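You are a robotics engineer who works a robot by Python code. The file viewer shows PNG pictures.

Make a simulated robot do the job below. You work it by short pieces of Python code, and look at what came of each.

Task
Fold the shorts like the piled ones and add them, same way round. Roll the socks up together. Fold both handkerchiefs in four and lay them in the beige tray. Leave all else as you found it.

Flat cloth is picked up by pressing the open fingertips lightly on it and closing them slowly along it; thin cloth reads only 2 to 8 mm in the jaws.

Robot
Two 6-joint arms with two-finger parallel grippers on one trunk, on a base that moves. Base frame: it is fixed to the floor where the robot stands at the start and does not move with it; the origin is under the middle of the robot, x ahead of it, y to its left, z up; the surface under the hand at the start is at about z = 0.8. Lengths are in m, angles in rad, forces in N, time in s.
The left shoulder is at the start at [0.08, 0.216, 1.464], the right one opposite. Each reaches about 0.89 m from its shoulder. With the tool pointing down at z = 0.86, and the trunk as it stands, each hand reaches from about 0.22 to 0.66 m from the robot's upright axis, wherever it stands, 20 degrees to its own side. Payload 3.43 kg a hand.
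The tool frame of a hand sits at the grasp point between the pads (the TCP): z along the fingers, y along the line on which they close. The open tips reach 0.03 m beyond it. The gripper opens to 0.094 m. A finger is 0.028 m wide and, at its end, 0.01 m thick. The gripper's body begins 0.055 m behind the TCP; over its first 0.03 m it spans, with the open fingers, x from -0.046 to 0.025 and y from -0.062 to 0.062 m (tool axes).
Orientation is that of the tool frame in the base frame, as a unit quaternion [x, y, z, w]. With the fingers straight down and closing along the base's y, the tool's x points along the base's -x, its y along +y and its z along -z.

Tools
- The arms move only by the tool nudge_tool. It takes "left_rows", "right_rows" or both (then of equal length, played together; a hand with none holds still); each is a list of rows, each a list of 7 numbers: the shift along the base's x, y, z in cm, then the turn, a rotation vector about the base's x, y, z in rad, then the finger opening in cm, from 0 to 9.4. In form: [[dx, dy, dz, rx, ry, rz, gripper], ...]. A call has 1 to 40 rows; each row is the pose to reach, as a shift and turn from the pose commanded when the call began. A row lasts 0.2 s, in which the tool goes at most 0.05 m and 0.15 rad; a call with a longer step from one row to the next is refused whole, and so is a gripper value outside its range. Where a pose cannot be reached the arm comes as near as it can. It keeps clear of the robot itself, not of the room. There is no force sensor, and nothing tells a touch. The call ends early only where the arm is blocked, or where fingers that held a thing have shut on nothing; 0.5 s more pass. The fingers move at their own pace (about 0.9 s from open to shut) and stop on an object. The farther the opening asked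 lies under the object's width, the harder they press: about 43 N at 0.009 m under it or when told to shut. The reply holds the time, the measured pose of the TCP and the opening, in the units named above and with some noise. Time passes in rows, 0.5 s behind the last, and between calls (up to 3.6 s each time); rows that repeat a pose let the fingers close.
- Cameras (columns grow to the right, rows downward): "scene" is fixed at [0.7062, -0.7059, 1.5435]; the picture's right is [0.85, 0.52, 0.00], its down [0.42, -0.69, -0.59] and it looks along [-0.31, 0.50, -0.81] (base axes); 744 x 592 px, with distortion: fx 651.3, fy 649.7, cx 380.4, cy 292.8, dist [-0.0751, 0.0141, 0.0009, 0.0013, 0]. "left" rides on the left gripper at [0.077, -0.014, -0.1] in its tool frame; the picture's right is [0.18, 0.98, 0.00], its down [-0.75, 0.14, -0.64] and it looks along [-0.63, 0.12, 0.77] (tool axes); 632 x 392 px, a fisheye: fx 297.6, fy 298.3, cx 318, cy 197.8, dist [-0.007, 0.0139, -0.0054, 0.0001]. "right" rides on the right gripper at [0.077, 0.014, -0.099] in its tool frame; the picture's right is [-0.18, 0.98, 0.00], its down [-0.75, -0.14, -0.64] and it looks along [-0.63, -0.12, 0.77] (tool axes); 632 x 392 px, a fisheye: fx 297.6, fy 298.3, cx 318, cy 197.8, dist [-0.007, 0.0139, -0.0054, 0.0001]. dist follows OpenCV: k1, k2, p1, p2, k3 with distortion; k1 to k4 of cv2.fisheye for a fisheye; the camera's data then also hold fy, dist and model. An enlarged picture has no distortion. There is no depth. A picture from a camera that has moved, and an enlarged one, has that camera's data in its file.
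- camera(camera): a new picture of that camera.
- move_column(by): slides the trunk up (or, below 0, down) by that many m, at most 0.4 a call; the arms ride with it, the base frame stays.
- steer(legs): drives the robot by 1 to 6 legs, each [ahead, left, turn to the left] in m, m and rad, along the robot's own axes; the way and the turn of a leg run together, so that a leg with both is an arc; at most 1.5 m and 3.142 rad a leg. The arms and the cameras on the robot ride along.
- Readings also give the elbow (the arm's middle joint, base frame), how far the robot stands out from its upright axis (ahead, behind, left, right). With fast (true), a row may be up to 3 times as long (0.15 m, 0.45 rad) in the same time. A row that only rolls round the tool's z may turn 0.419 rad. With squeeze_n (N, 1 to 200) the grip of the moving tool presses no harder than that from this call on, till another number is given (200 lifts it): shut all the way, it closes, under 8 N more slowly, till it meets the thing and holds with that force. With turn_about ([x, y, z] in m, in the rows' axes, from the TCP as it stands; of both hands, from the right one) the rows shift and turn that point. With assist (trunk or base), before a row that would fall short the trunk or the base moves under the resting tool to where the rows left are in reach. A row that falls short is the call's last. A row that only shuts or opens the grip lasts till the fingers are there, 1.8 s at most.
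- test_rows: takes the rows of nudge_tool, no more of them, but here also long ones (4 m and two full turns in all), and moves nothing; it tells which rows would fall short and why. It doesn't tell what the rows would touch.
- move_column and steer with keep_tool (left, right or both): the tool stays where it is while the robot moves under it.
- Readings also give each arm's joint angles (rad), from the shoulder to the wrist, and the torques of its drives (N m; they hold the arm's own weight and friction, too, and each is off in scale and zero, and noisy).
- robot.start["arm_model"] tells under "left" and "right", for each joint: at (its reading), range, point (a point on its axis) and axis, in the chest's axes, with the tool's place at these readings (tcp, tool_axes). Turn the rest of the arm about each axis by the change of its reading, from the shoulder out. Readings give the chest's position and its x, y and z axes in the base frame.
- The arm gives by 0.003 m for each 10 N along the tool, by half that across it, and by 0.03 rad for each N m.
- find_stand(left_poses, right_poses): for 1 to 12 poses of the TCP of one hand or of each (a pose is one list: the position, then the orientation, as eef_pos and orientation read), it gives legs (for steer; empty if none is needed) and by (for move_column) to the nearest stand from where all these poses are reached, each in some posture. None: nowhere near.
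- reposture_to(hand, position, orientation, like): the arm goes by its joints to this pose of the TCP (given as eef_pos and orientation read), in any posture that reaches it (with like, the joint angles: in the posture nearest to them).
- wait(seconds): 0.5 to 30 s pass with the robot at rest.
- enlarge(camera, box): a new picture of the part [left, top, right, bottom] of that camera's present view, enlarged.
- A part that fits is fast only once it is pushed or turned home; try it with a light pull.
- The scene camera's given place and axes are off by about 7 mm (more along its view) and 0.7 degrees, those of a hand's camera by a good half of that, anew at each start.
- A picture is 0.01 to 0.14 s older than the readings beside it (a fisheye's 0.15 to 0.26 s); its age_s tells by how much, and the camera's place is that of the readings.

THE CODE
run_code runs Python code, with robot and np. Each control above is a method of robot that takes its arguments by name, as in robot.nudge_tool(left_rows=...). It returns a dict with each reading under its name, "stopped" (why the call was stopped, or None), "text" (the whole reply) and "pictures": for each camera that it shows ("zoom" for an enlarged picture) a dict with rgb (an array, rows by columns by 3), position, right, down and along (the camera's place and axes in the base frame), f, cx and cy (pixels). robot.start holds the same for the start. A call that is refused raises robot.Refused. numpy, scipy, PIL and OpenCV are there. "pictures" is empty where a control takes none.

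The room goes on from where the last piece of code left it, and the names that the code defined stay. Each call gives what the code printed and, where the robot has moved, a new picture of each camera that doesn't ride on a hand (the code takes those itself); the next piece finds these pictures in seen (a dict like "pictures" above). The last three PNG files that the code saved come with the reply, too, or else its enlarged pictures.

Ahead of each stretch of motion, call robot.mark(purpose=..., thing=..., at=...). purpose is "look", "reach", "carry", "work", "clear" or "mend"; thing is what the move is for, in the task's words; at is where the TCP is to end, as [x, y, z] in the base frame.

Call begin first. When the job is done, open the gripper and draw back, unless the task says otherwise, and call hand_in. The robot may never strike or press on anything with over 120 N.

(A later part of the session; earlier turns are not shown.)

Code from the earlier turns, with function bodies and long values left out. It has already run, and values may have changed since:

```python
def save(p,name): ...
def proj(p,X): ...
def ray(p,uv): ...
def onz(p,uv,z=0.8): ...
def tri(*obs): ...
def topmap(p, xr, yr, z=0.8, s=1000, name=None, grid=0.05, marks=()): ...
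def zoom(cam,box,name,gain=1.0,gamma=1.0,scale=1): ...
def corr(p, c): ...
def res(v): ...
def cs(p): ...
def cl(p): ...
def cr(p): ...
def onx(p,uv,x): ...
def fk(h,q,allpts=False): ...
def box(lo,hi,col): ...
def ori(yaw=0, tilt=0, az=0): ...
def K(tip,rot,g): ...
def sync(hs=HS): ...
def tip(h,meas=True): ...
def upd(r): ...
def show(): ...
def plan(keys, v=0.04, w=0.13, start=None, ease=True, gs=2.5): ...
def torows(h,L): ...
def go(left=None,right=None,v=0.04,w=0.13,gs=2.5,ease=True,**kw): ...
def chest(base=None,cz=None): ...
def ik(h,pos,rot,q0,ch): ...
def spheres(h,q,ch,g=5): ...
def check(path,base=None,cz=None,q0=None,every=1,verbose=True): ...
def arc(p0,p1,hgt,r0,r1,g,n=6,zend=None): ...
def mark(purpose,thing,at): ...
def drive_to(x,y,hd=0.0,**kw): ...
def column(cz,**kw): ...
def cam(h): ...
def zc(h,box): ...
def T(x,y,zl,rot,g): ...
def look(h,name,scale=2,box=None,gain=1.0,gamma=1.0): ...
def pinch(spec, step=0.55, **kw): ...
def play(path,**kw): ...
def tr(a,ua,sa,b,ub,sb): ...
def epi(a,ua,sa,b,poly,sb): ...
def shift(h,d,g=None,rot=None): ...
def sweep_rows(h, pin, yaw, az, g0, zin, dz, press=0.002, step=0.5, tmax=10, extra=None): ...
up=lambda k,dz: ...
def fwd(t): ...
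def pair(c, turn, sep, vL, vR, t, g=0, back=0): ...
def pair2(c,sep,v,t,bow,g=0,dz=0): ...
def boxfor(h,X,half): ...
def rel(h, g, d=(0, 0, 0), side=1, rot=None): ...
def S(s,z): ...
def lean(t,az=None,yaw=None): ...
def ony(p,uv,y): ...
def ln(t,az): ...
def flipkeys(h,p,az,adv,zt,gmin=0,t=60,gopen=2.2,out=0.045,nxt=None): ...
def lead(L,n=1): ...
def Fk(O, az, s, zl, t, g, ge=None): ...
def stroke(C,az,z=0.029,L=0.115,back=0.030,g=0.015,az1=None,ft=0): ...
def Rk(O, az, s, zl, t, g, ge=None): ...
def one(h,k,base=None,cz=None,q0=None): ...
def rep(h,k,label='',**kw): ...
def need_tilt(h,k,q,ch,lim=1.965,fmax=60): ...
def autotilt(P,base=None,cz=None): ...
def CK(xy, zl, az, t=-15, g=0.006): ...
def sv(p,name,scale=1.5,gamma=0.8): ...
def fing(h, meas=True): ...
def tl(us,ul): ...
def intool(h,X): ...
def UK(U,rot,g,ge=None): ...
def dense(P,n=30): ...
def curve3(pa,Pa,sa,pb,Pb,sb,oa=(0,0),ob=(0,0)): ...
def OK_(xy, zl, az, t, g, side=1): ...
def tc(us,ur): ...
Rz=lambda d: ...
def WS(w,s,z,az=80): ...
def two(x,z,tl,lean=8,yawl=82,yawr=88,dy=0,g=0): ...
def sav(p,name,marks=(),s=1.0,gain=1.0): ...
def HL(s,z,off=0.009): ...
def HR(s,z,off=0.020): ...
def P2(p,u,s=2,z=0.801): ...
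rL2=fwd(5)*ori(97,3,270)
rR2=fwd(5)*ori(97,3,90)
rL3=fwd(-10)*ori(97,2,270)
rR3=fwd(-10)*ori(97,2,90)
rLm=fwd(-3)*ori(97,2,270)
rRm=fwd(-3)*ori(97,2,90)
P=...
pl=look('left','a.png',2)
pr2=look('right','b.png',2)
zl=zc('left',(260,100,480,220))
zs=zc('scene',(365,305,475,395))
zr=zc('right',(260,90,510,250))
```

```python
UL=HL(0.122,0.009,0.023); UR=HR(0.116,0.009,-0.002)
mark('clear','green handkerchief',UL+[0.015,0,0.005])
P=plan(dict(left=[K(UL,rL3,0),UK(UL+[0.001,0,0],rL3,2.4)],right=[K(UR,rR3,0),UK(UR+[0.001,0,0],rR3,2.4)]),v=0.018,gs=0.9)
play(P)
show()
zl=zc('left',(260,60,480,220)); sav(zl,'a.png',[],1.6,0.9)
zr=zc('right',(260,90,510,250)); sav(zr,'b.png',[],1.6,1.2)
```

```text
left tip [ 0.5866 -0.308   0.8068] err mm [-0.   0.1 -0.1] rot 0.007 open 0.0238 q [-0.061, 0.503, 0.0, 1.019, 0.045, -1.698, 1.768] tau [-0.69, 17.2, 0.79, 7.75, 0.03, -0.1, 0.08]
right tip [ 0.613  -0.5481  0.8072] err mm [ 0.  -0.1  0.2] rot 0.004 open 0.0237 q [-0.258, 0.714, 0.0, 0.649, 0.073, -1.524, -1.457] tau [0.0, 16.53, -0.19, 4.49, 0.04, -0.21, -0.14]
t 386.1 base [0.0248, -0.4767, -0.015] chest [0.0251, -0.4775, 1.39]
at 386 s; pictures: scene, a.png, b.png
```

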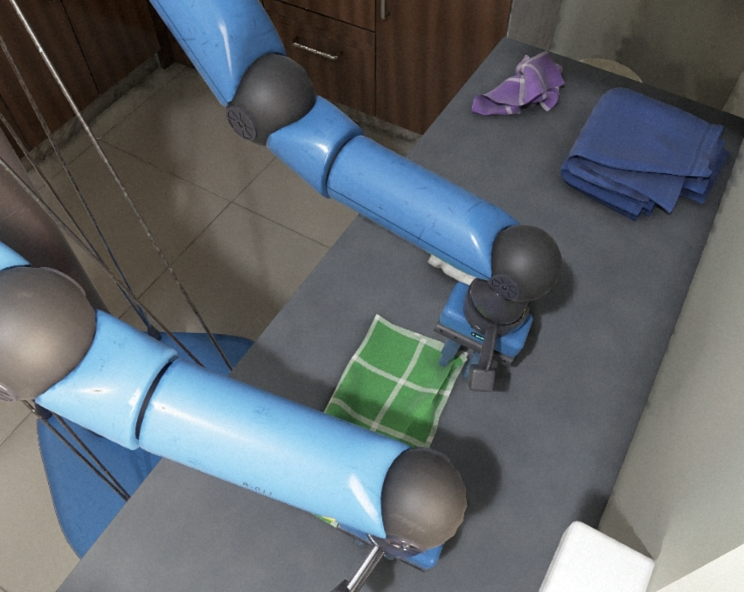

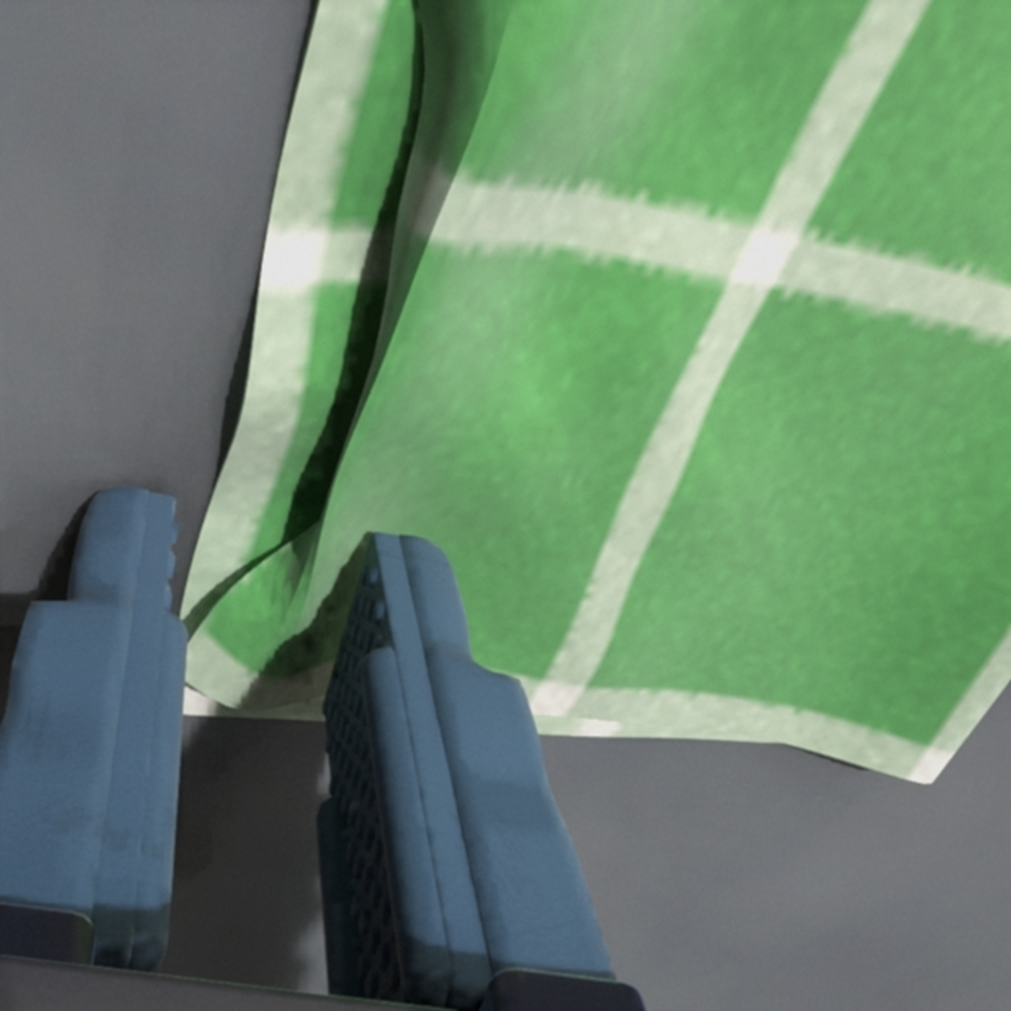

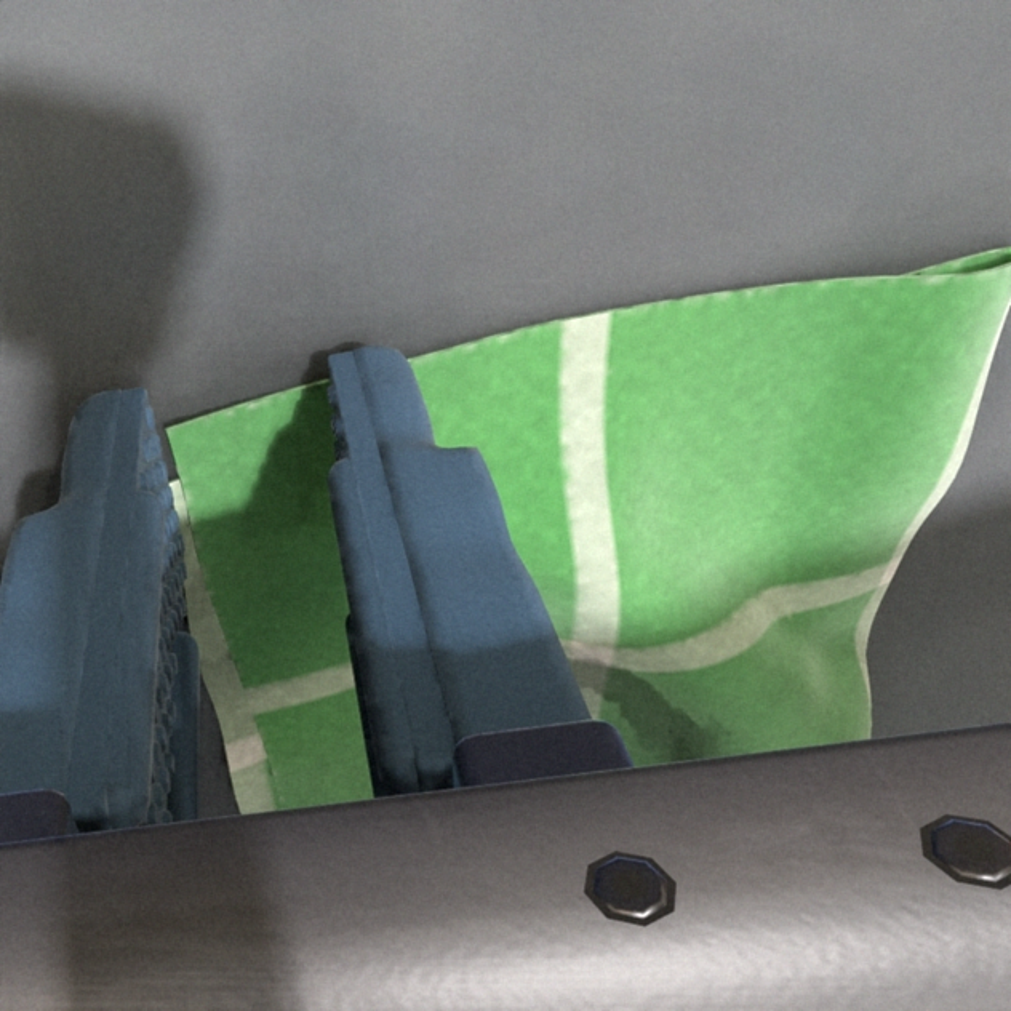

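```python
tl=tip('left',False); trr=tip('right',False)
mark('reach','green handkerchief, left end',[0.545,-0.305,0.85])
rP=ori(7,0,0)
P=plan(dict(left=[K(tl+[0.002,0,0.03],rL3,2.6),K([0.547,-0.303,0.85],rP,3.2)],
            right=[K(trr+[0.002,0,0.03],rR3,2.6),K([0.53,-0.62,0.89],fwd(8)*ori(60,0,0),3.0),K([0.42,-0.66,0.91],fwd(10)*ori(20,0,0),3.2)]),v=0.035,w=0.14)
play(P); show()
pl=look('left','a.png',2)
zs=zc('scene',(260,280,520,560)); sav(zs,'b.png',[],1.4)
zl=zc('left',boxfor('left',np.array([0.53,-0.30,0.8]),90)); sav(zl,'c.png',[],1.6,0.9)
```

```text
Traceback (most recent call last):
  File "code213", line 5, in <module>
    P=plan(dict(left=[K(tl+[0.002,0,0.03],rL3,2.6),K([0.547,-0.303,0.85],rP,3.2)],
  File "code12", line 49, in plan
    pp=PchipInterpolator(T,tp)(t) if n>1 else tp[0]+np.outer(t/T[-1],tp[1]-tp[0])
       ~~~~~~~~~~~~~~~~~^^^^^^
ValueError: The length of `y` along `axis`=0 doesn't match the length of `x`
at 386 s; pictures: none, as the robot has not moved
```

```python
P=plan(dict(left=[K(tl+[0.002,0,0.03],rL3,2.6),K([0.57,-0.305,0.855],fwd(-4)*ori(52,0,0),3.0),K([0.547,-0.303,0.85],rP,3.2)],
            right=[K(trr+[0.002,0,0.03],rR3,2.6),K([0.53,-0.62,0.89],fwd(8)*ori(60,0,0),3.0),K([0.42,-0.66,0.91],fwd(10)*ori(20,0,0),3.2)]),v=0.035,w=0.14)
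play(P); show()
pl=look('left','a.png',2)
zs=zc('scene',(260,280,520,560)); sav(zs,'b.png',[],1.4)
zl=zc('left',boxfor('left',np.array([0.53,-0.30,0.8]),90)); sav(zl,'c.png',[],1.6,0.9)
```

```text
left tip [ 0.5473 -0.3025  0.8499] err mm [ 0.3  0.5 -0.1] rot 0.007 open 0.0307 q [-0.079, 0.248, 0.0, 1.557, -0.002, -1.806, 0.206] tau [-0.94, 13.61, 1.15, 8.13, 0.01, -0.05, 0.15]
right tip [ 0.4195 -0.6599  0.9096] err mm [-0.5  0.1 -0.4] rot 0.002 open 0.0327 q [-0.134, -0.159, 0.0, 2.211, -0.021, -1.878, -0.236] tau [-0.32, 4.7, -0.13, 4.46, -0.18, 0.41, -0.13]
t 389.6 base [0.0248, -0.4767, -0.015] chest [0.025, -0.4774, 1.3901]
at 390 s; pictures: scene, a.png, b.png, c.png
```

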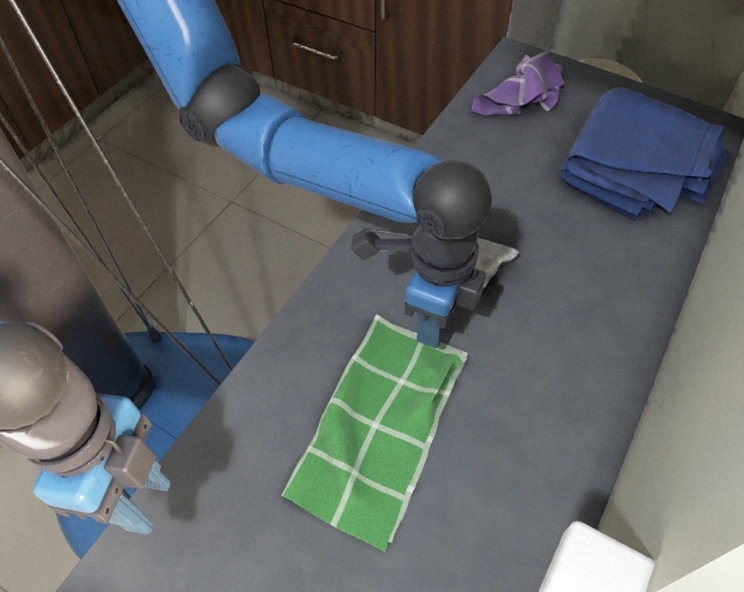

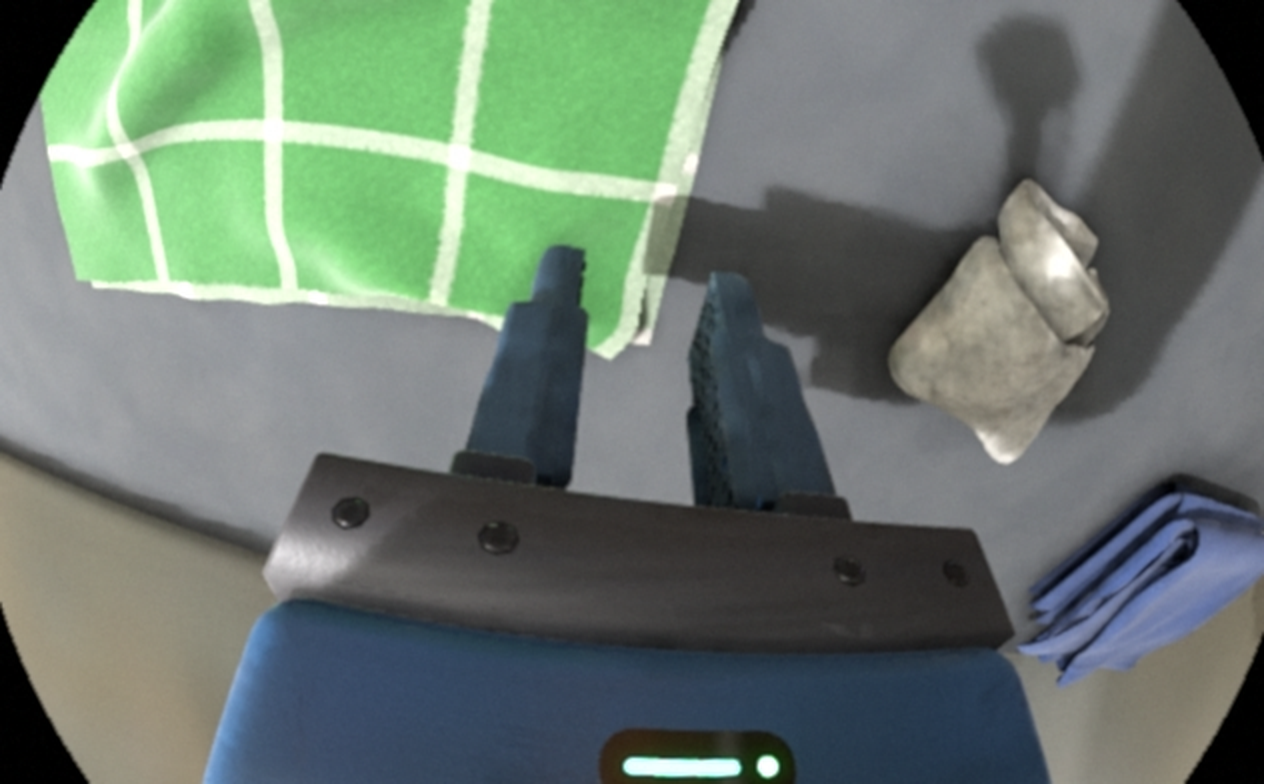

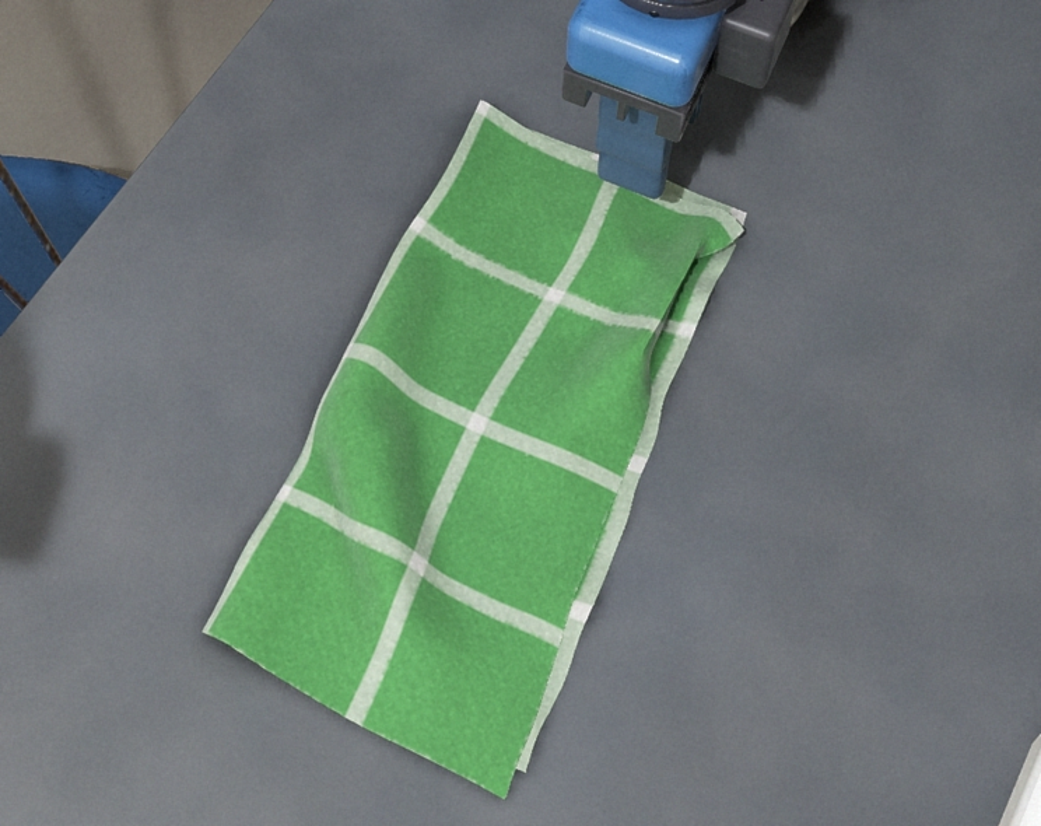

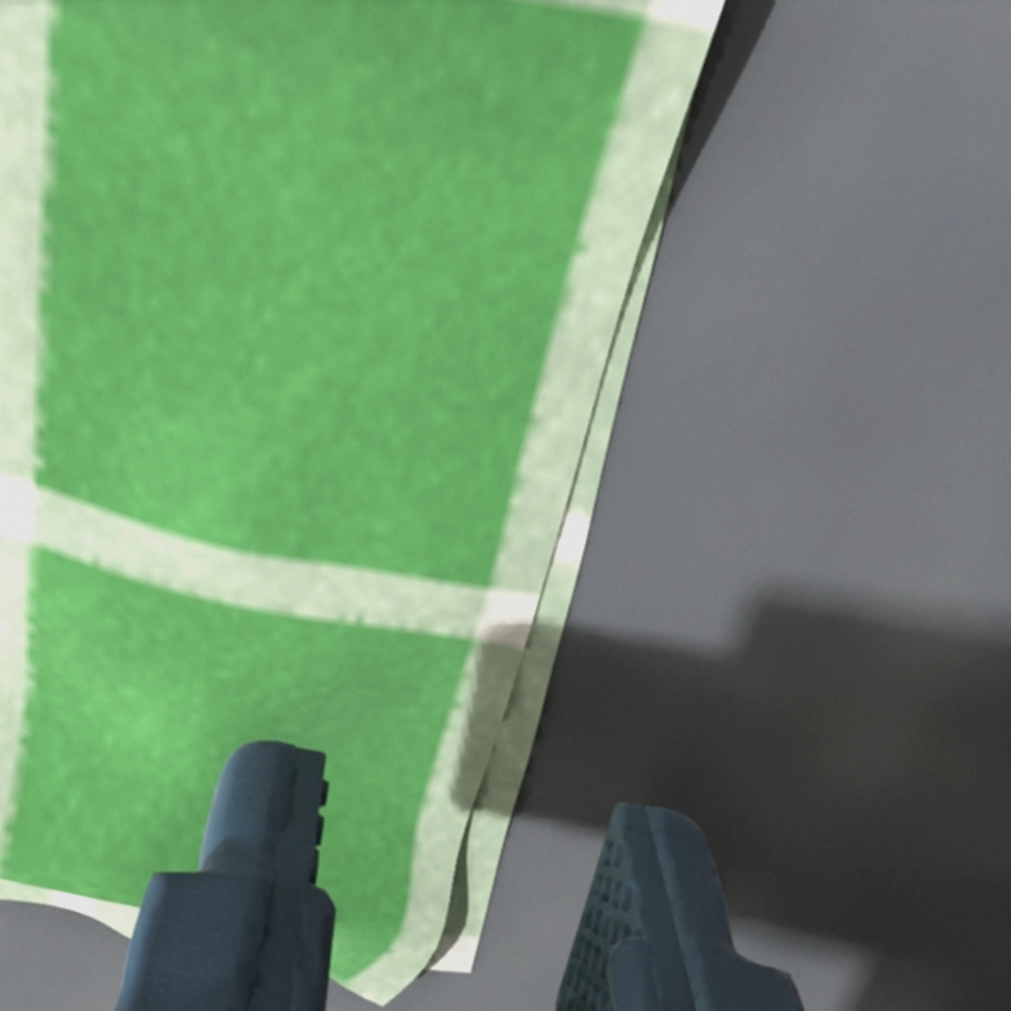

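```python
be=[P2(zl,u,1.6,0.8005) for u in[(590,515),(545,690),(472,972)]]; te=[P2(zl,u,1.6,0.8015) for u in[(568,515),(540,597),(505,715),(470,815)]]
print(np.round(be,4),np.round(te,4))
te=np.array(te); be=np.array(be)
ft=np.polyfit(te[:,0],te[:,1],1); fb=np.polyfit(be[:,0],be[:,1],1); print(ft,fb,np.degrees(np.arctan([ft[0],fb[0]])))
x0=0.541; print(np.polyval(ft,x0),np.polyval(fb,x0))
yaw=3.5
rP=ori(yaw,1.3,270+yaw)
Uo=np.array([x0,np.polyval(ft,x0)+0.001,0.805])
mark('reach','green handkerchief, left end',Uo+[0,-0.016,-0.005])
go(left=[UK(Uo,rP,3.2)],v=0.02)
show()
zl2=zc('left',boxfor('left',Uo+[0,-0.012,0],60)); sav(zl2,'a.png',[Uo+[-0.011,0,0],Uo+[-0.011,0,-0.005]],1.6,0.9)
```

```text
[[ 0.5174 -0.2911  0.8005]
 [ 0.5411 -0.2885  0.8005]
 [ 0.5895 -0.2834  0.8005]] [[ 0.518  -0.2939  0.8015]
 [ 0.5288 -0.2938  0.8015]
 [ 0.5458 -0.2929  0.8015]
 [ 0.5621 -0.2927  0.8015]]
[ 0.0313 -0.3102] [ 0.1059 -0.3458] [1.7952 6.0424]
-0.29325347641440686 -0.2885631875617517
left tip [ 0.5421 -0.3081  0.8052] err mm [ 0.1  0.2 -0.2] rot 0.004 open 0.0307 q [-0.08, 0.225, 0.0, 1.447, 0.021, -1.672, 0.152] tau [-0.86, 13.24, 1.09, 8.04, 0.06, 0.17, 0.18]
right tip [ 0.4198 -0.6597  0.9095] err mm [-0.2  0.3 -0.5] rot 0.002 open 0.0327 q [-0.134, -0.157, 0.0, 2.211, -0.021, -1.88, -0.236] tau [0.15, 4.29, -0.07, 4.54, -0.05, 0.38, -0.17]
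t 390.6 base [0.0248, -0.4767, -0.015] chest [0.0253, -0.4774, 1.3901]
at 391 s; pictures: scene, a.png
```

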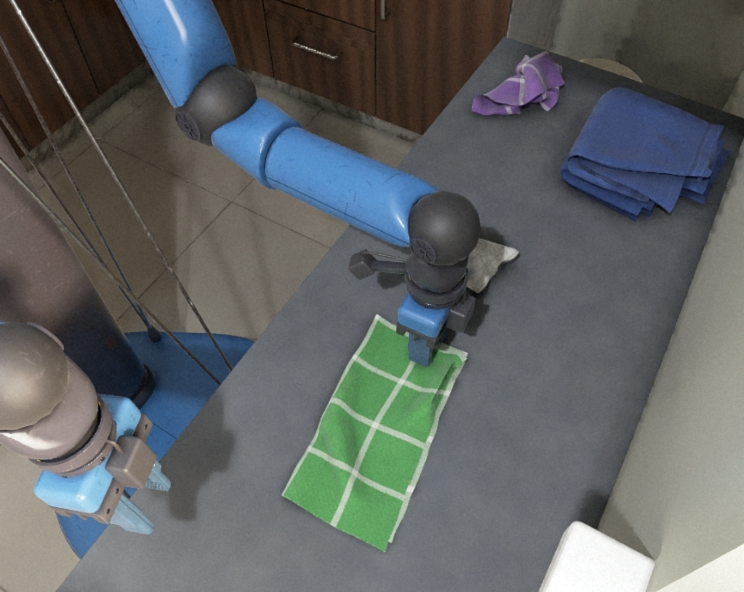

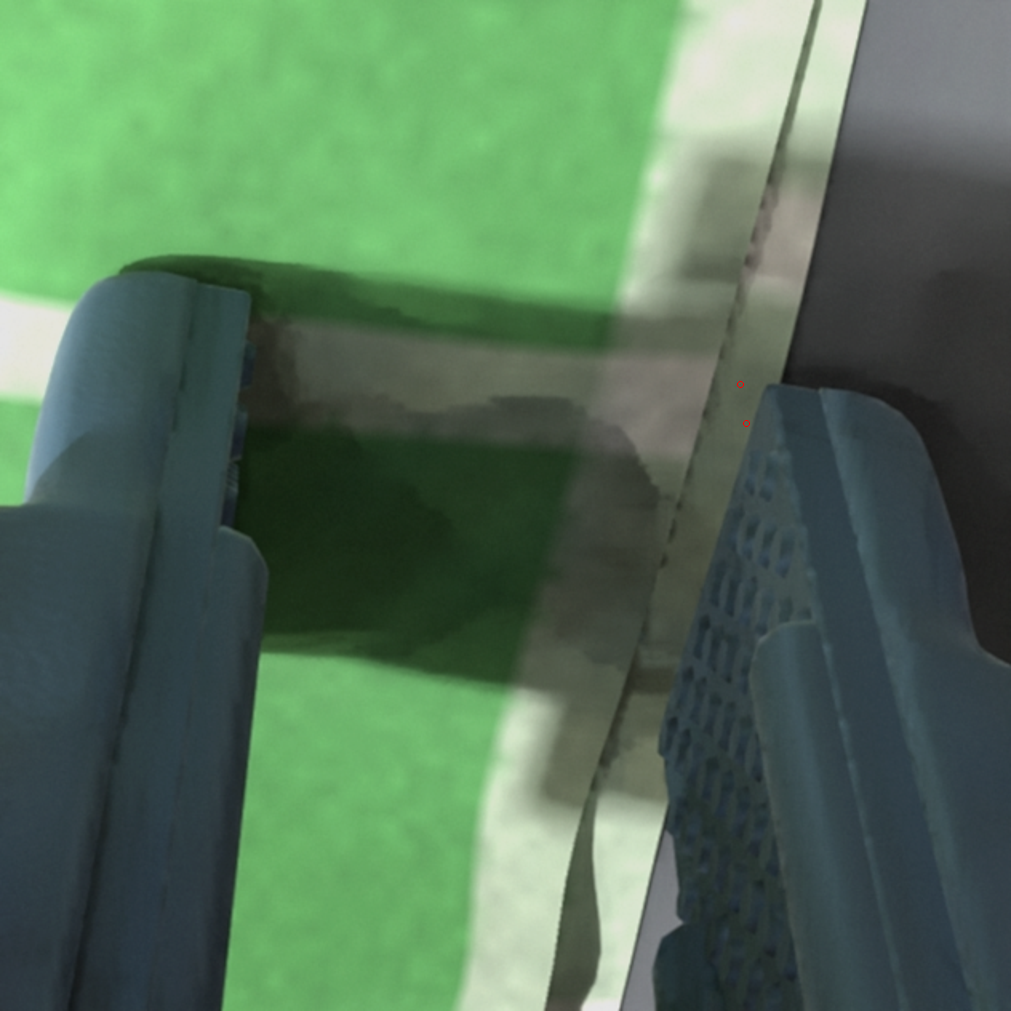

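```python
Uo2=Uo+[0,-0.0035,0]; Uo2[2]=0.7988
yv=rP.as_matrix()[:,1]
Ui=Uo2-0.031*yv   # inner finger's inner edge
def PK(g,dz=0.0):
    th=min(4.0,np.degrees(0.0007/(g/100)))
    r=ori(yaw,th,270+yaw); y_=r.as_matrix()[:,1]
    return K(Ui+y_*g/200+[0,0,dz],r,g)
mark('reach','green handkerchief, left end',Uo2+[0,-0.016,0])
go(left=[UK(Uo2+[0,0,0.004],rP,3.2),UK(Uo2,rP,3.2)],v=0.004)
show()
go(left=[PK(2.8),PK(2.4),PK(2.0)],v=0.004,gs=0.4,ease=False)
show()
zl2=zc('left',boxfor('left',Uo+[0,-0.02,0],75)); sav(zl2,'a.png',[],1.6,0.9)
```

```text
left tip [ 0.5424 -0.3111  0.8022] err mm [0.4 0.6 3. ] rot 0.007 open 0.031 q [-0.089, 0.229, 0.0, 1.431, 0.017, -1.658, 0.162] tau [-1.83, 9.1, 1.15, 6.01, 0.54, 0.09, 0.15]
right tip [ 0.419  -0.6598  0.9097] err mm [-1.   0.2 -0.3] rot 0.004 open 0.0327 q [-0.134, -0.157, 0.0, 2.21, -0.021, -1.878, -0.236] tau [0.19, 4.02, -0.1, 4.51, -0.02, 0.35, -0.17]
t 391.6 base [0.0247, -0.4767, -0.015] chest [0.0239, -0.4776, 1.3902]
left tip [ 0.5432 -0.3151  0.8022] err mm [0.9 1.6 3.1] rot 0.010 open 0.0187 q [-0.094, 0.227, 0.0, 1.433, 0.026, -1.653, 0.169] tau [-2.31, 10.38, 0.92, 5.8, 0.9, 0.22, 0.12]
right tip [ 0.4193 -0.6597  0.9097] err mm [-0.7  0.3 -0.3] rot 0.003 open 0.0327 q [-0.134, -0.157, 0.0, 2.21, -0.021, -1.88, -0.236] tau [0.17, 4.38, -0.18, 4.65, -0.03, 0.34, -0.14]
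t 392.6 base [0.0248, -0.4767, -0.015] chest [0.0243, -0.4773, 1.3901]
at 393 s; pictures: scene, a.png
```

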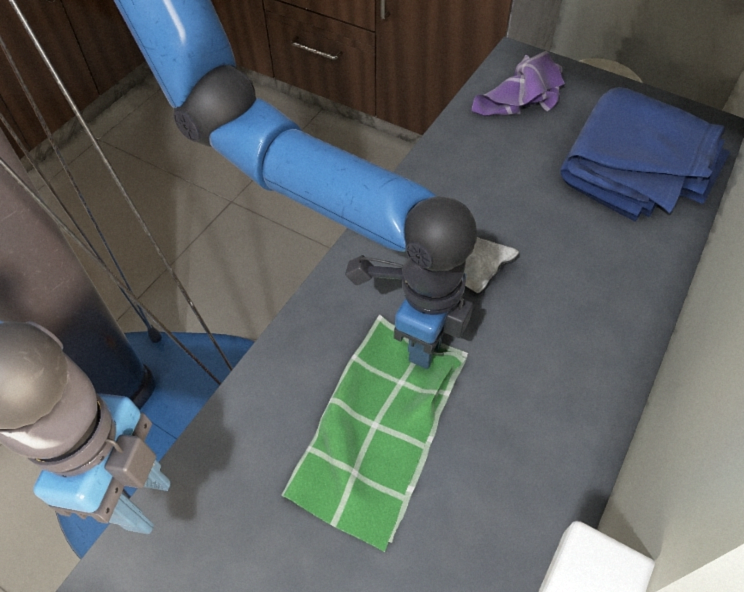

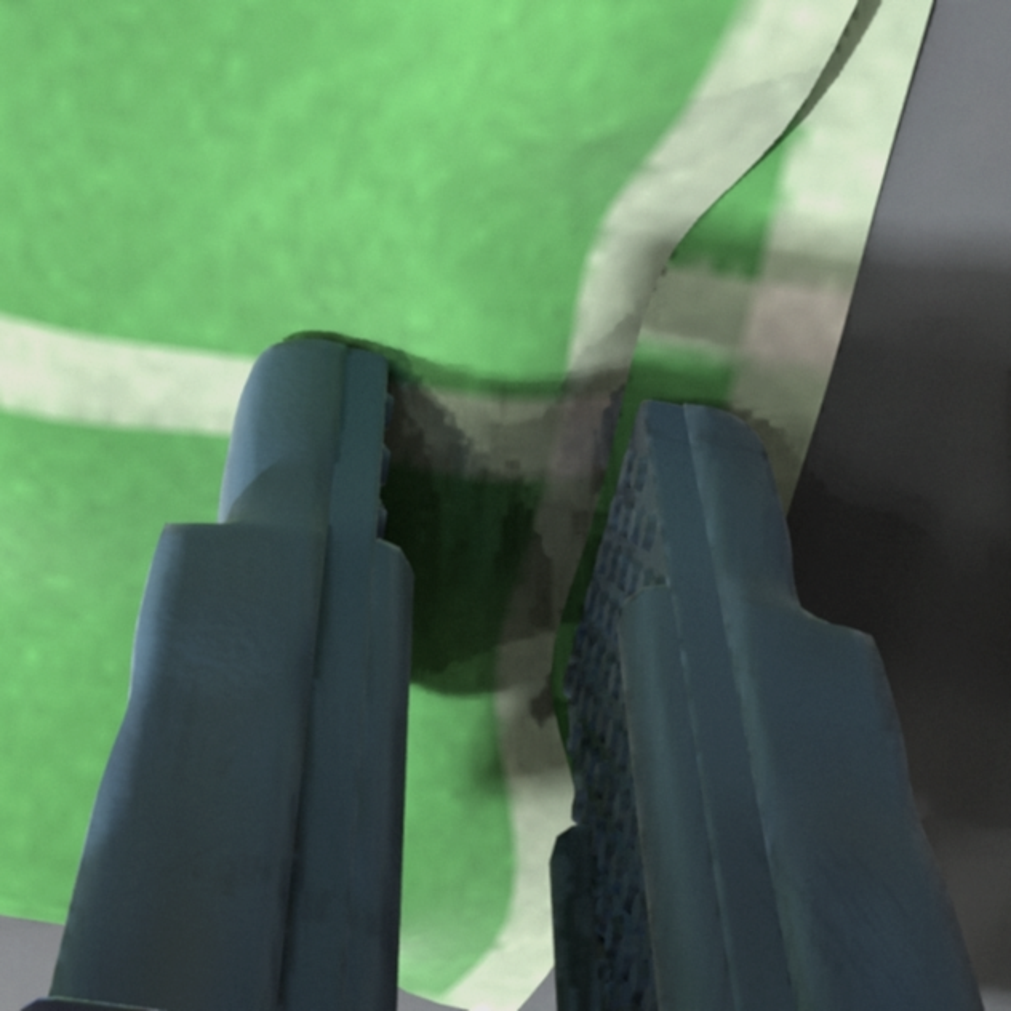

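```python
def PK2(g,dd=0.0016,dz=0.0):
    th=min(8.0,np.degrees(dd/(g/100+0.007)))
    r=ori(yaw,th,270+yaw); y_=r.as_matrix()[:,1]
    return K(Ui+y_*g/200+[0,0,dz],r,g)
print(Ui)
go(left=[PK2(2.0,dz=-0.0005),PK2(1.65,dz=-0.0005),PK2(1.3,dz=-0.0005)],v=0.004,w=0.03,gs=0.35,ease=False)
show()
zl2=zc('left',boxfor('left',Uo+[0,-0.02,0],75)); sav(zl2,'a.png',[],1.6,0.9)
```

```text
[ 0.5429 -0.3267  0.7995]
left tip [ 0.5438 -0.3218  0.8026] err mm [ 1.3 -1.5  4.1] rot 0.009 open 0.013 q [-0.08, 0.225, 0.0, 1.433, 0.072, -1.646, 0.157] tau [0.14, 8.01, 1.17, 5.52, -0.22, 0.09, 0.05]
right tip [ 0.4191 -0.6613  0.9095] err mm [-0.9 -1.3 -0.5] rot 0.003 open 0.0327 q [-0.134, -0.157, 0.0, 2.211, -0.021, -1.88, -0.236] tau [0.2, 4.34, -0.17, 4.47, 0.01, 0.37, -0.17]
t 394.0 base [0.0248, -0.477, -0.015] chest [0.0242, -0.4794, 1.3901]
at 394 s; pictures: scene, a.png
```

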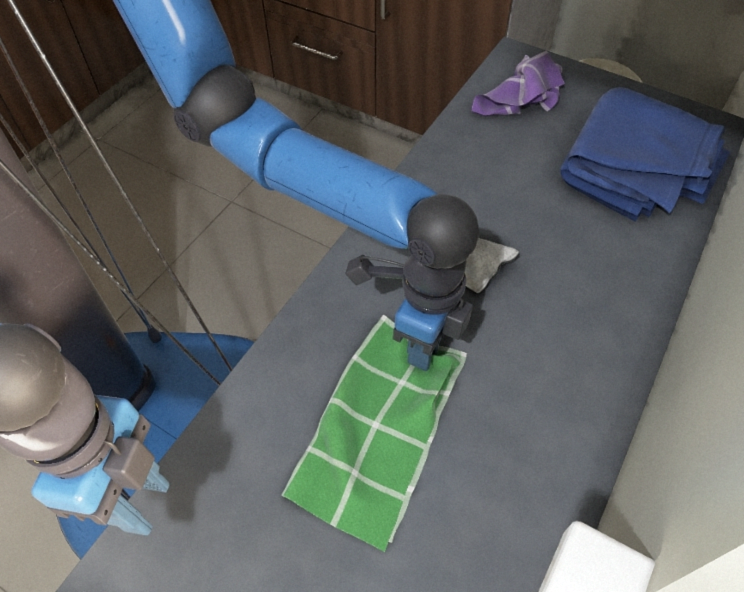

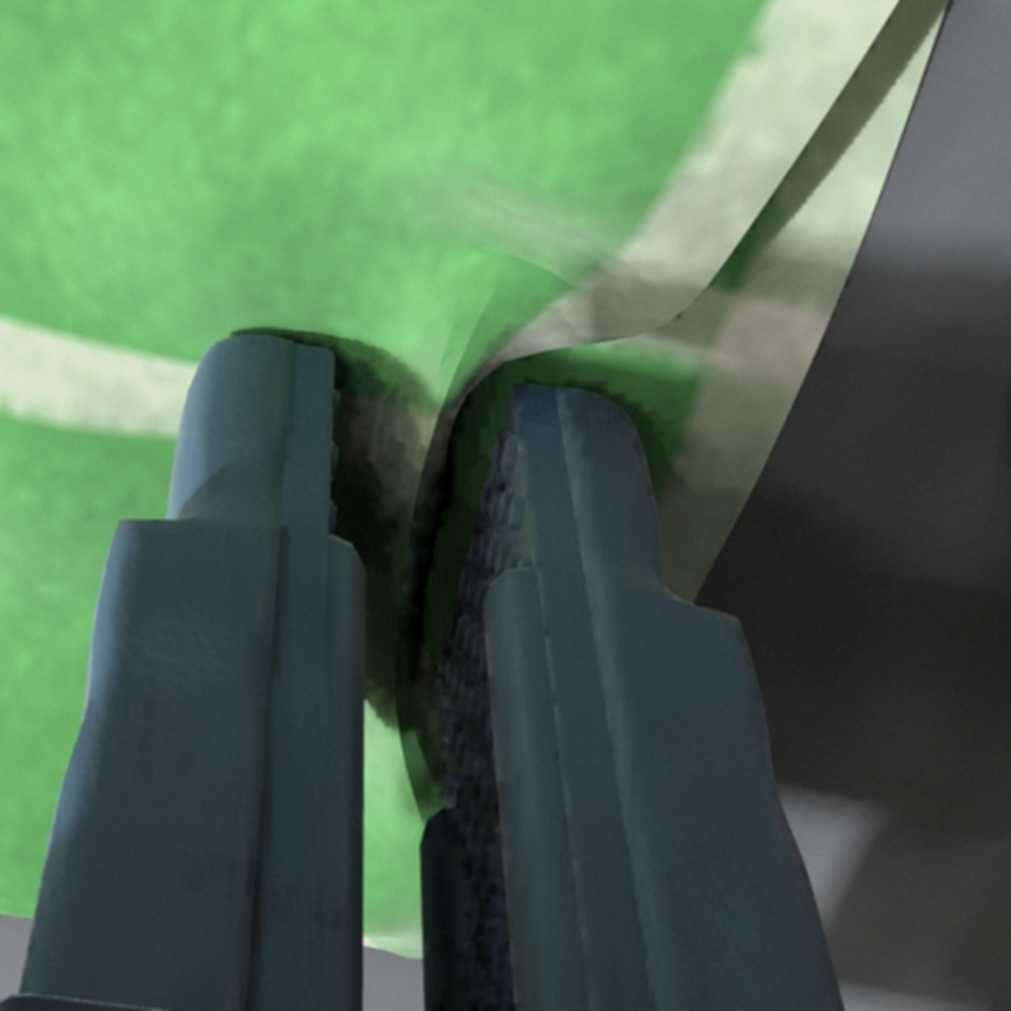

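```python
k0=PK2(0.0,dz=0.0)
go(left=[PK2(0.9,dz=-0.0005),PK2(0.5,dz=0.0),k0],v=0.004,w=0.03,gs=0.4,ease=False)
show()
```

```text
left tip [ 0.5435 -0.3239  0.8029] err mm [0.6 2.8 3.4] rot 0.013 open 0.0021 q [-0.061, 0.218, 0.0, 1.442, 0.127, -1.637, 0.141] tau [-2.75, 9.47, 0.83, 6.15, 1.43, 0.22, 0.08]
right tip [ 0.4193 -0.6597  0.91  ] err mm [-0.7  0.3 -0. ] rot 0.003 open 0.0327 q [-0.134, -0.157, 0.0, 2.211, -0.021, -1.88, -0.237] tau [0.26, 4.5, -0.01, 4.81, -0.04, 0.22, -0.19]
t 395.0 base [0.0248, -0.4766, -0.015] chest [0.0245, -0.477, 1.39]
at 395 s; pictures: scene
```

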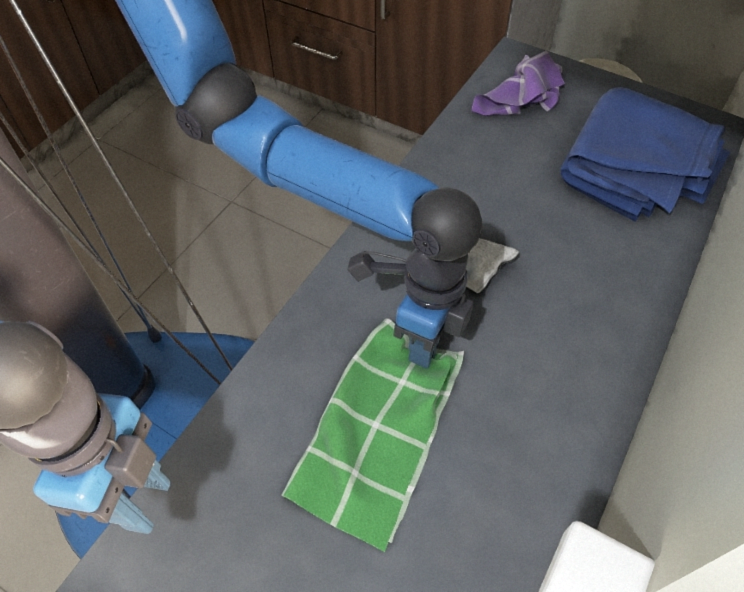

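```python
t0=tip('left',False); print(t0)
mark('work','green handkerchief',[0.546,-0.345,0.84])
go(left=[K(t0+[0,-0.002,0.012],ori(yaw,6,270+yaw),0),K([0.545,-0.338,0.84],ori(5,4,275),0)],v=0.015)
show()
pl=look('left','a.png',2)
zl2=zc('left',boxfor('left',tip('left'),90)); sav(zl2,'b.png',[],1.6,0.9)
zs=zc('scene',(340,280,500,430)); sav(zs,'c.png',[],1.3)
```

```text
[ 0.5429 -0.3267  0.7995]
left tip [ 0.5453 -0.3379  0.84  ] err mm [ 0.3  0.1 -0. ] rot 0.002 open 0.0021 q [-0.122, 0.237, 0.0, 1.538, 0.07, -1.758, 0.234] tau [-1.27, 13.51, 0.92, 8.69, 0.12, -0.01, 0.19]
right tip [ 0.42   -0.6601  0.9098] err mm [ 0.  -0.1 -0.2] rot 0.002 open 0.0327 q [-0.134, -0.157, 0.0, 2.211, -0.021, -1.881, -0.237] tau [0.18, 4.02, -0.34, 4.53, -0.05, 0.4, -0.17]
t 396.2 base [0.0248, -0.4767, -0.015] chest [0.0255, -0.4775, 1.39]
at 396 s; pictures: scene, a.png, b.png, c.png
```

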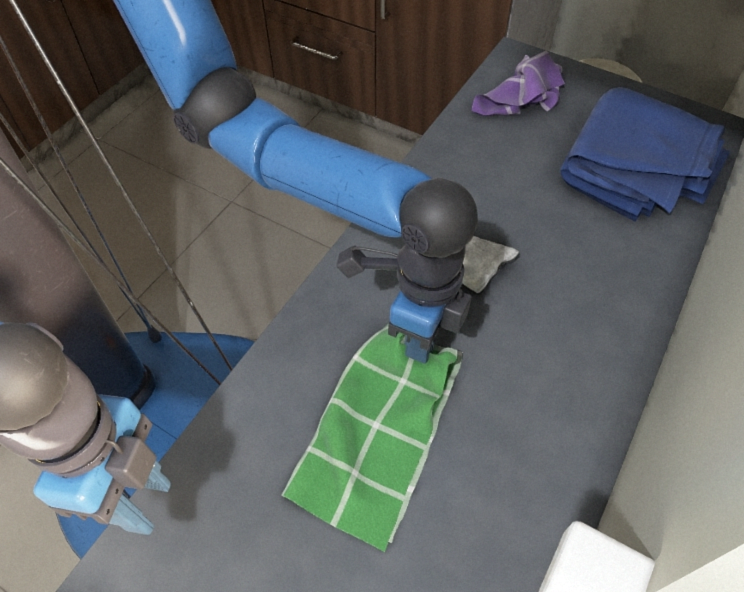

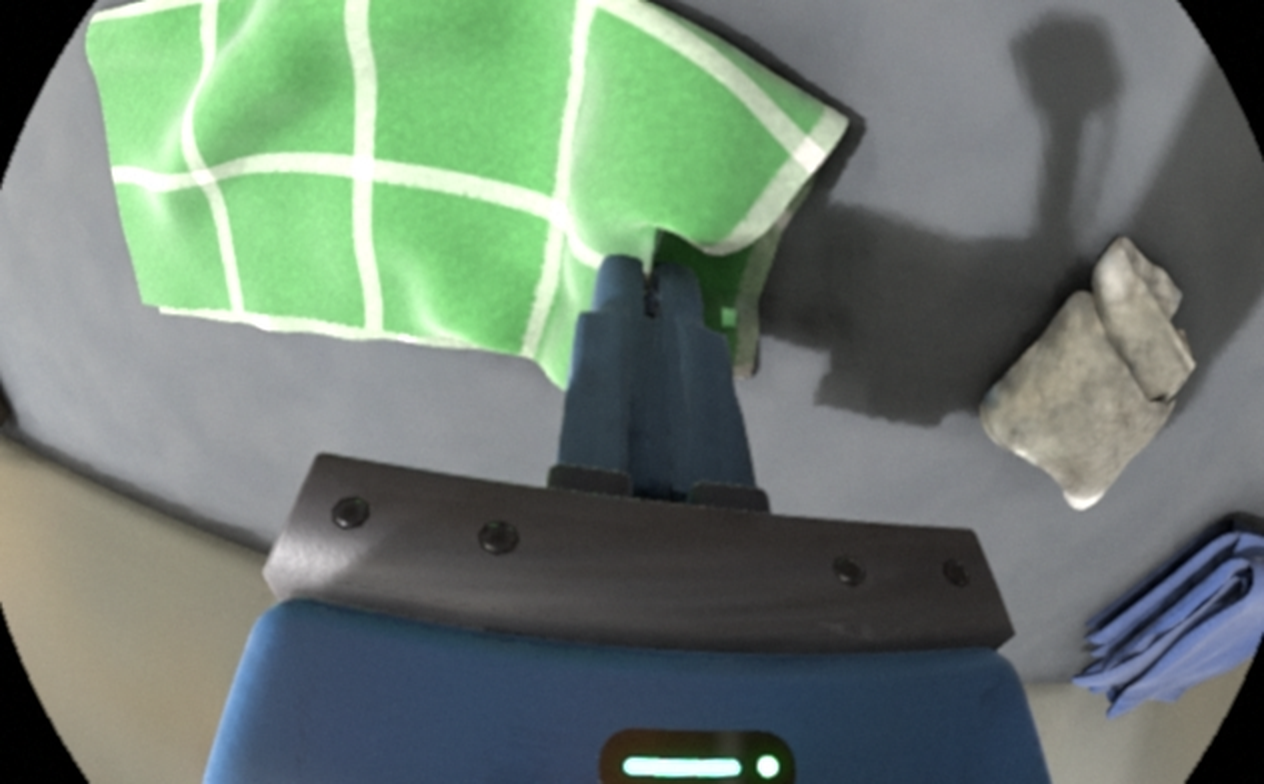

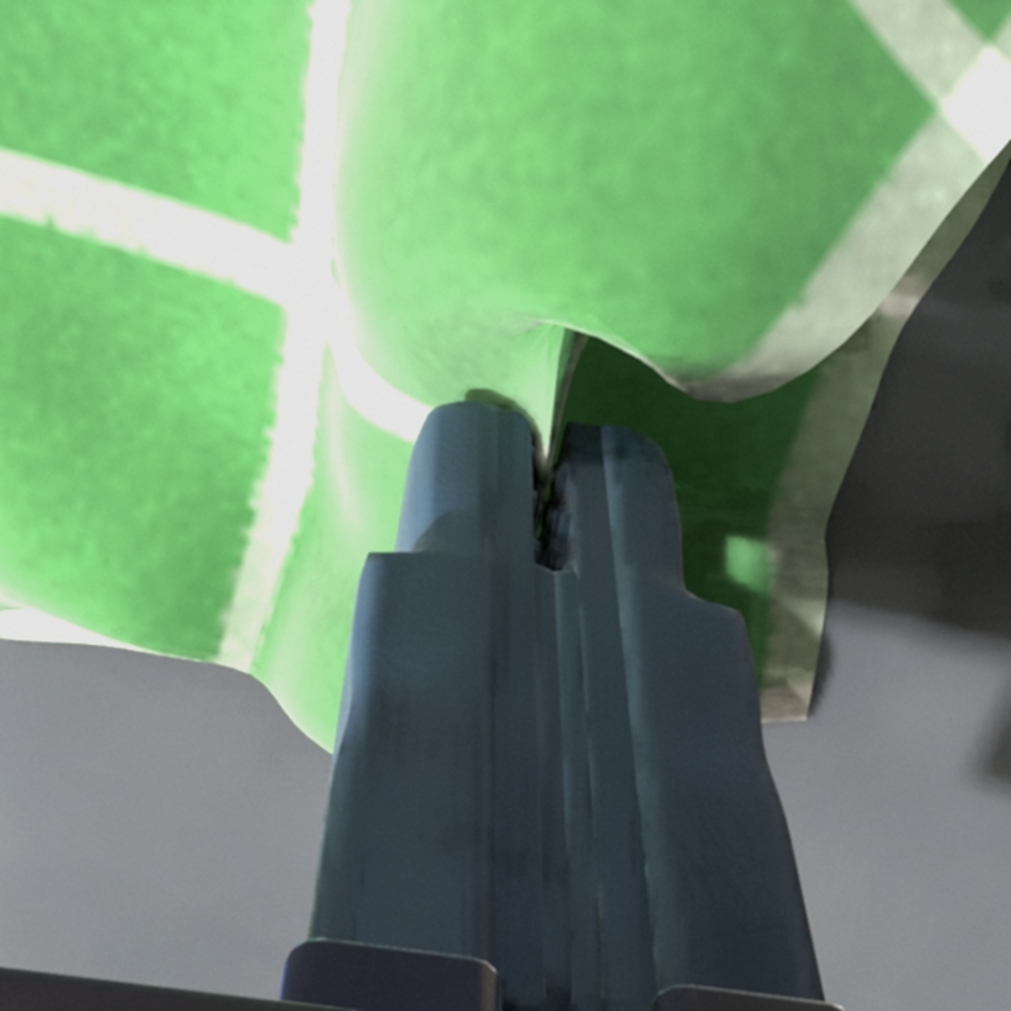

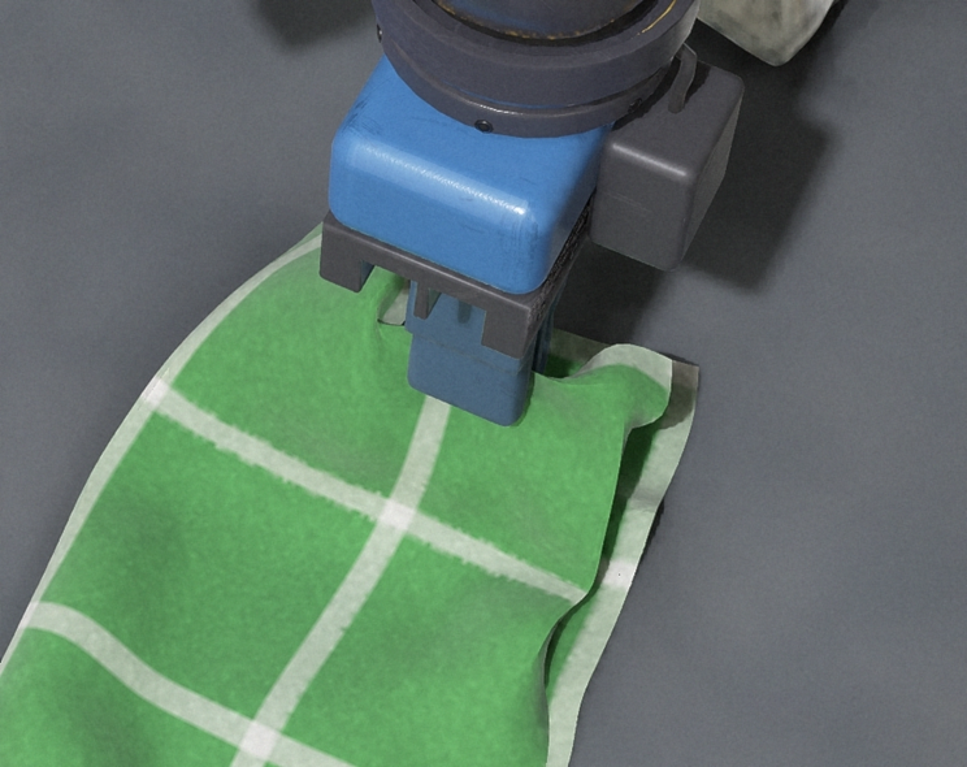

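```python
for u in [(808,718),(826,600),(828,520),(880,360),(920,295)]: print(u,P2(zl2,u,1.6,0.801).round(4))
print('O scene',P2(zs,(699,367),1.3).round(4))
pr2=look('right','a.png',2)
zr=zc('right',boxfor('right',np.array([0.5,-0.36,0.81]),70)); sav(zr,'b.png',[],1.6,1.2)
zl3=zc('left',(330,0,470,140)); sav(zl3,'c.png',[],1.4,0.9)
```

```text
(808, 718) [ 0.5828 -0.2872  0.801 ]
(826, 600) [ 0.5642 -0.2924  0.801 ]
(828, 520) [ 0.5531 -0.2968  0.801 ]
(880, 360) [ 0.5317 -0.2995  0.801 ]
(920, 295) [ 0.5232 -0.2985  0.801 ]
O scene [ 0.5831 -0.2793  0.801 ]
at 396 s; pictures: a.png, b.png, c.png
```

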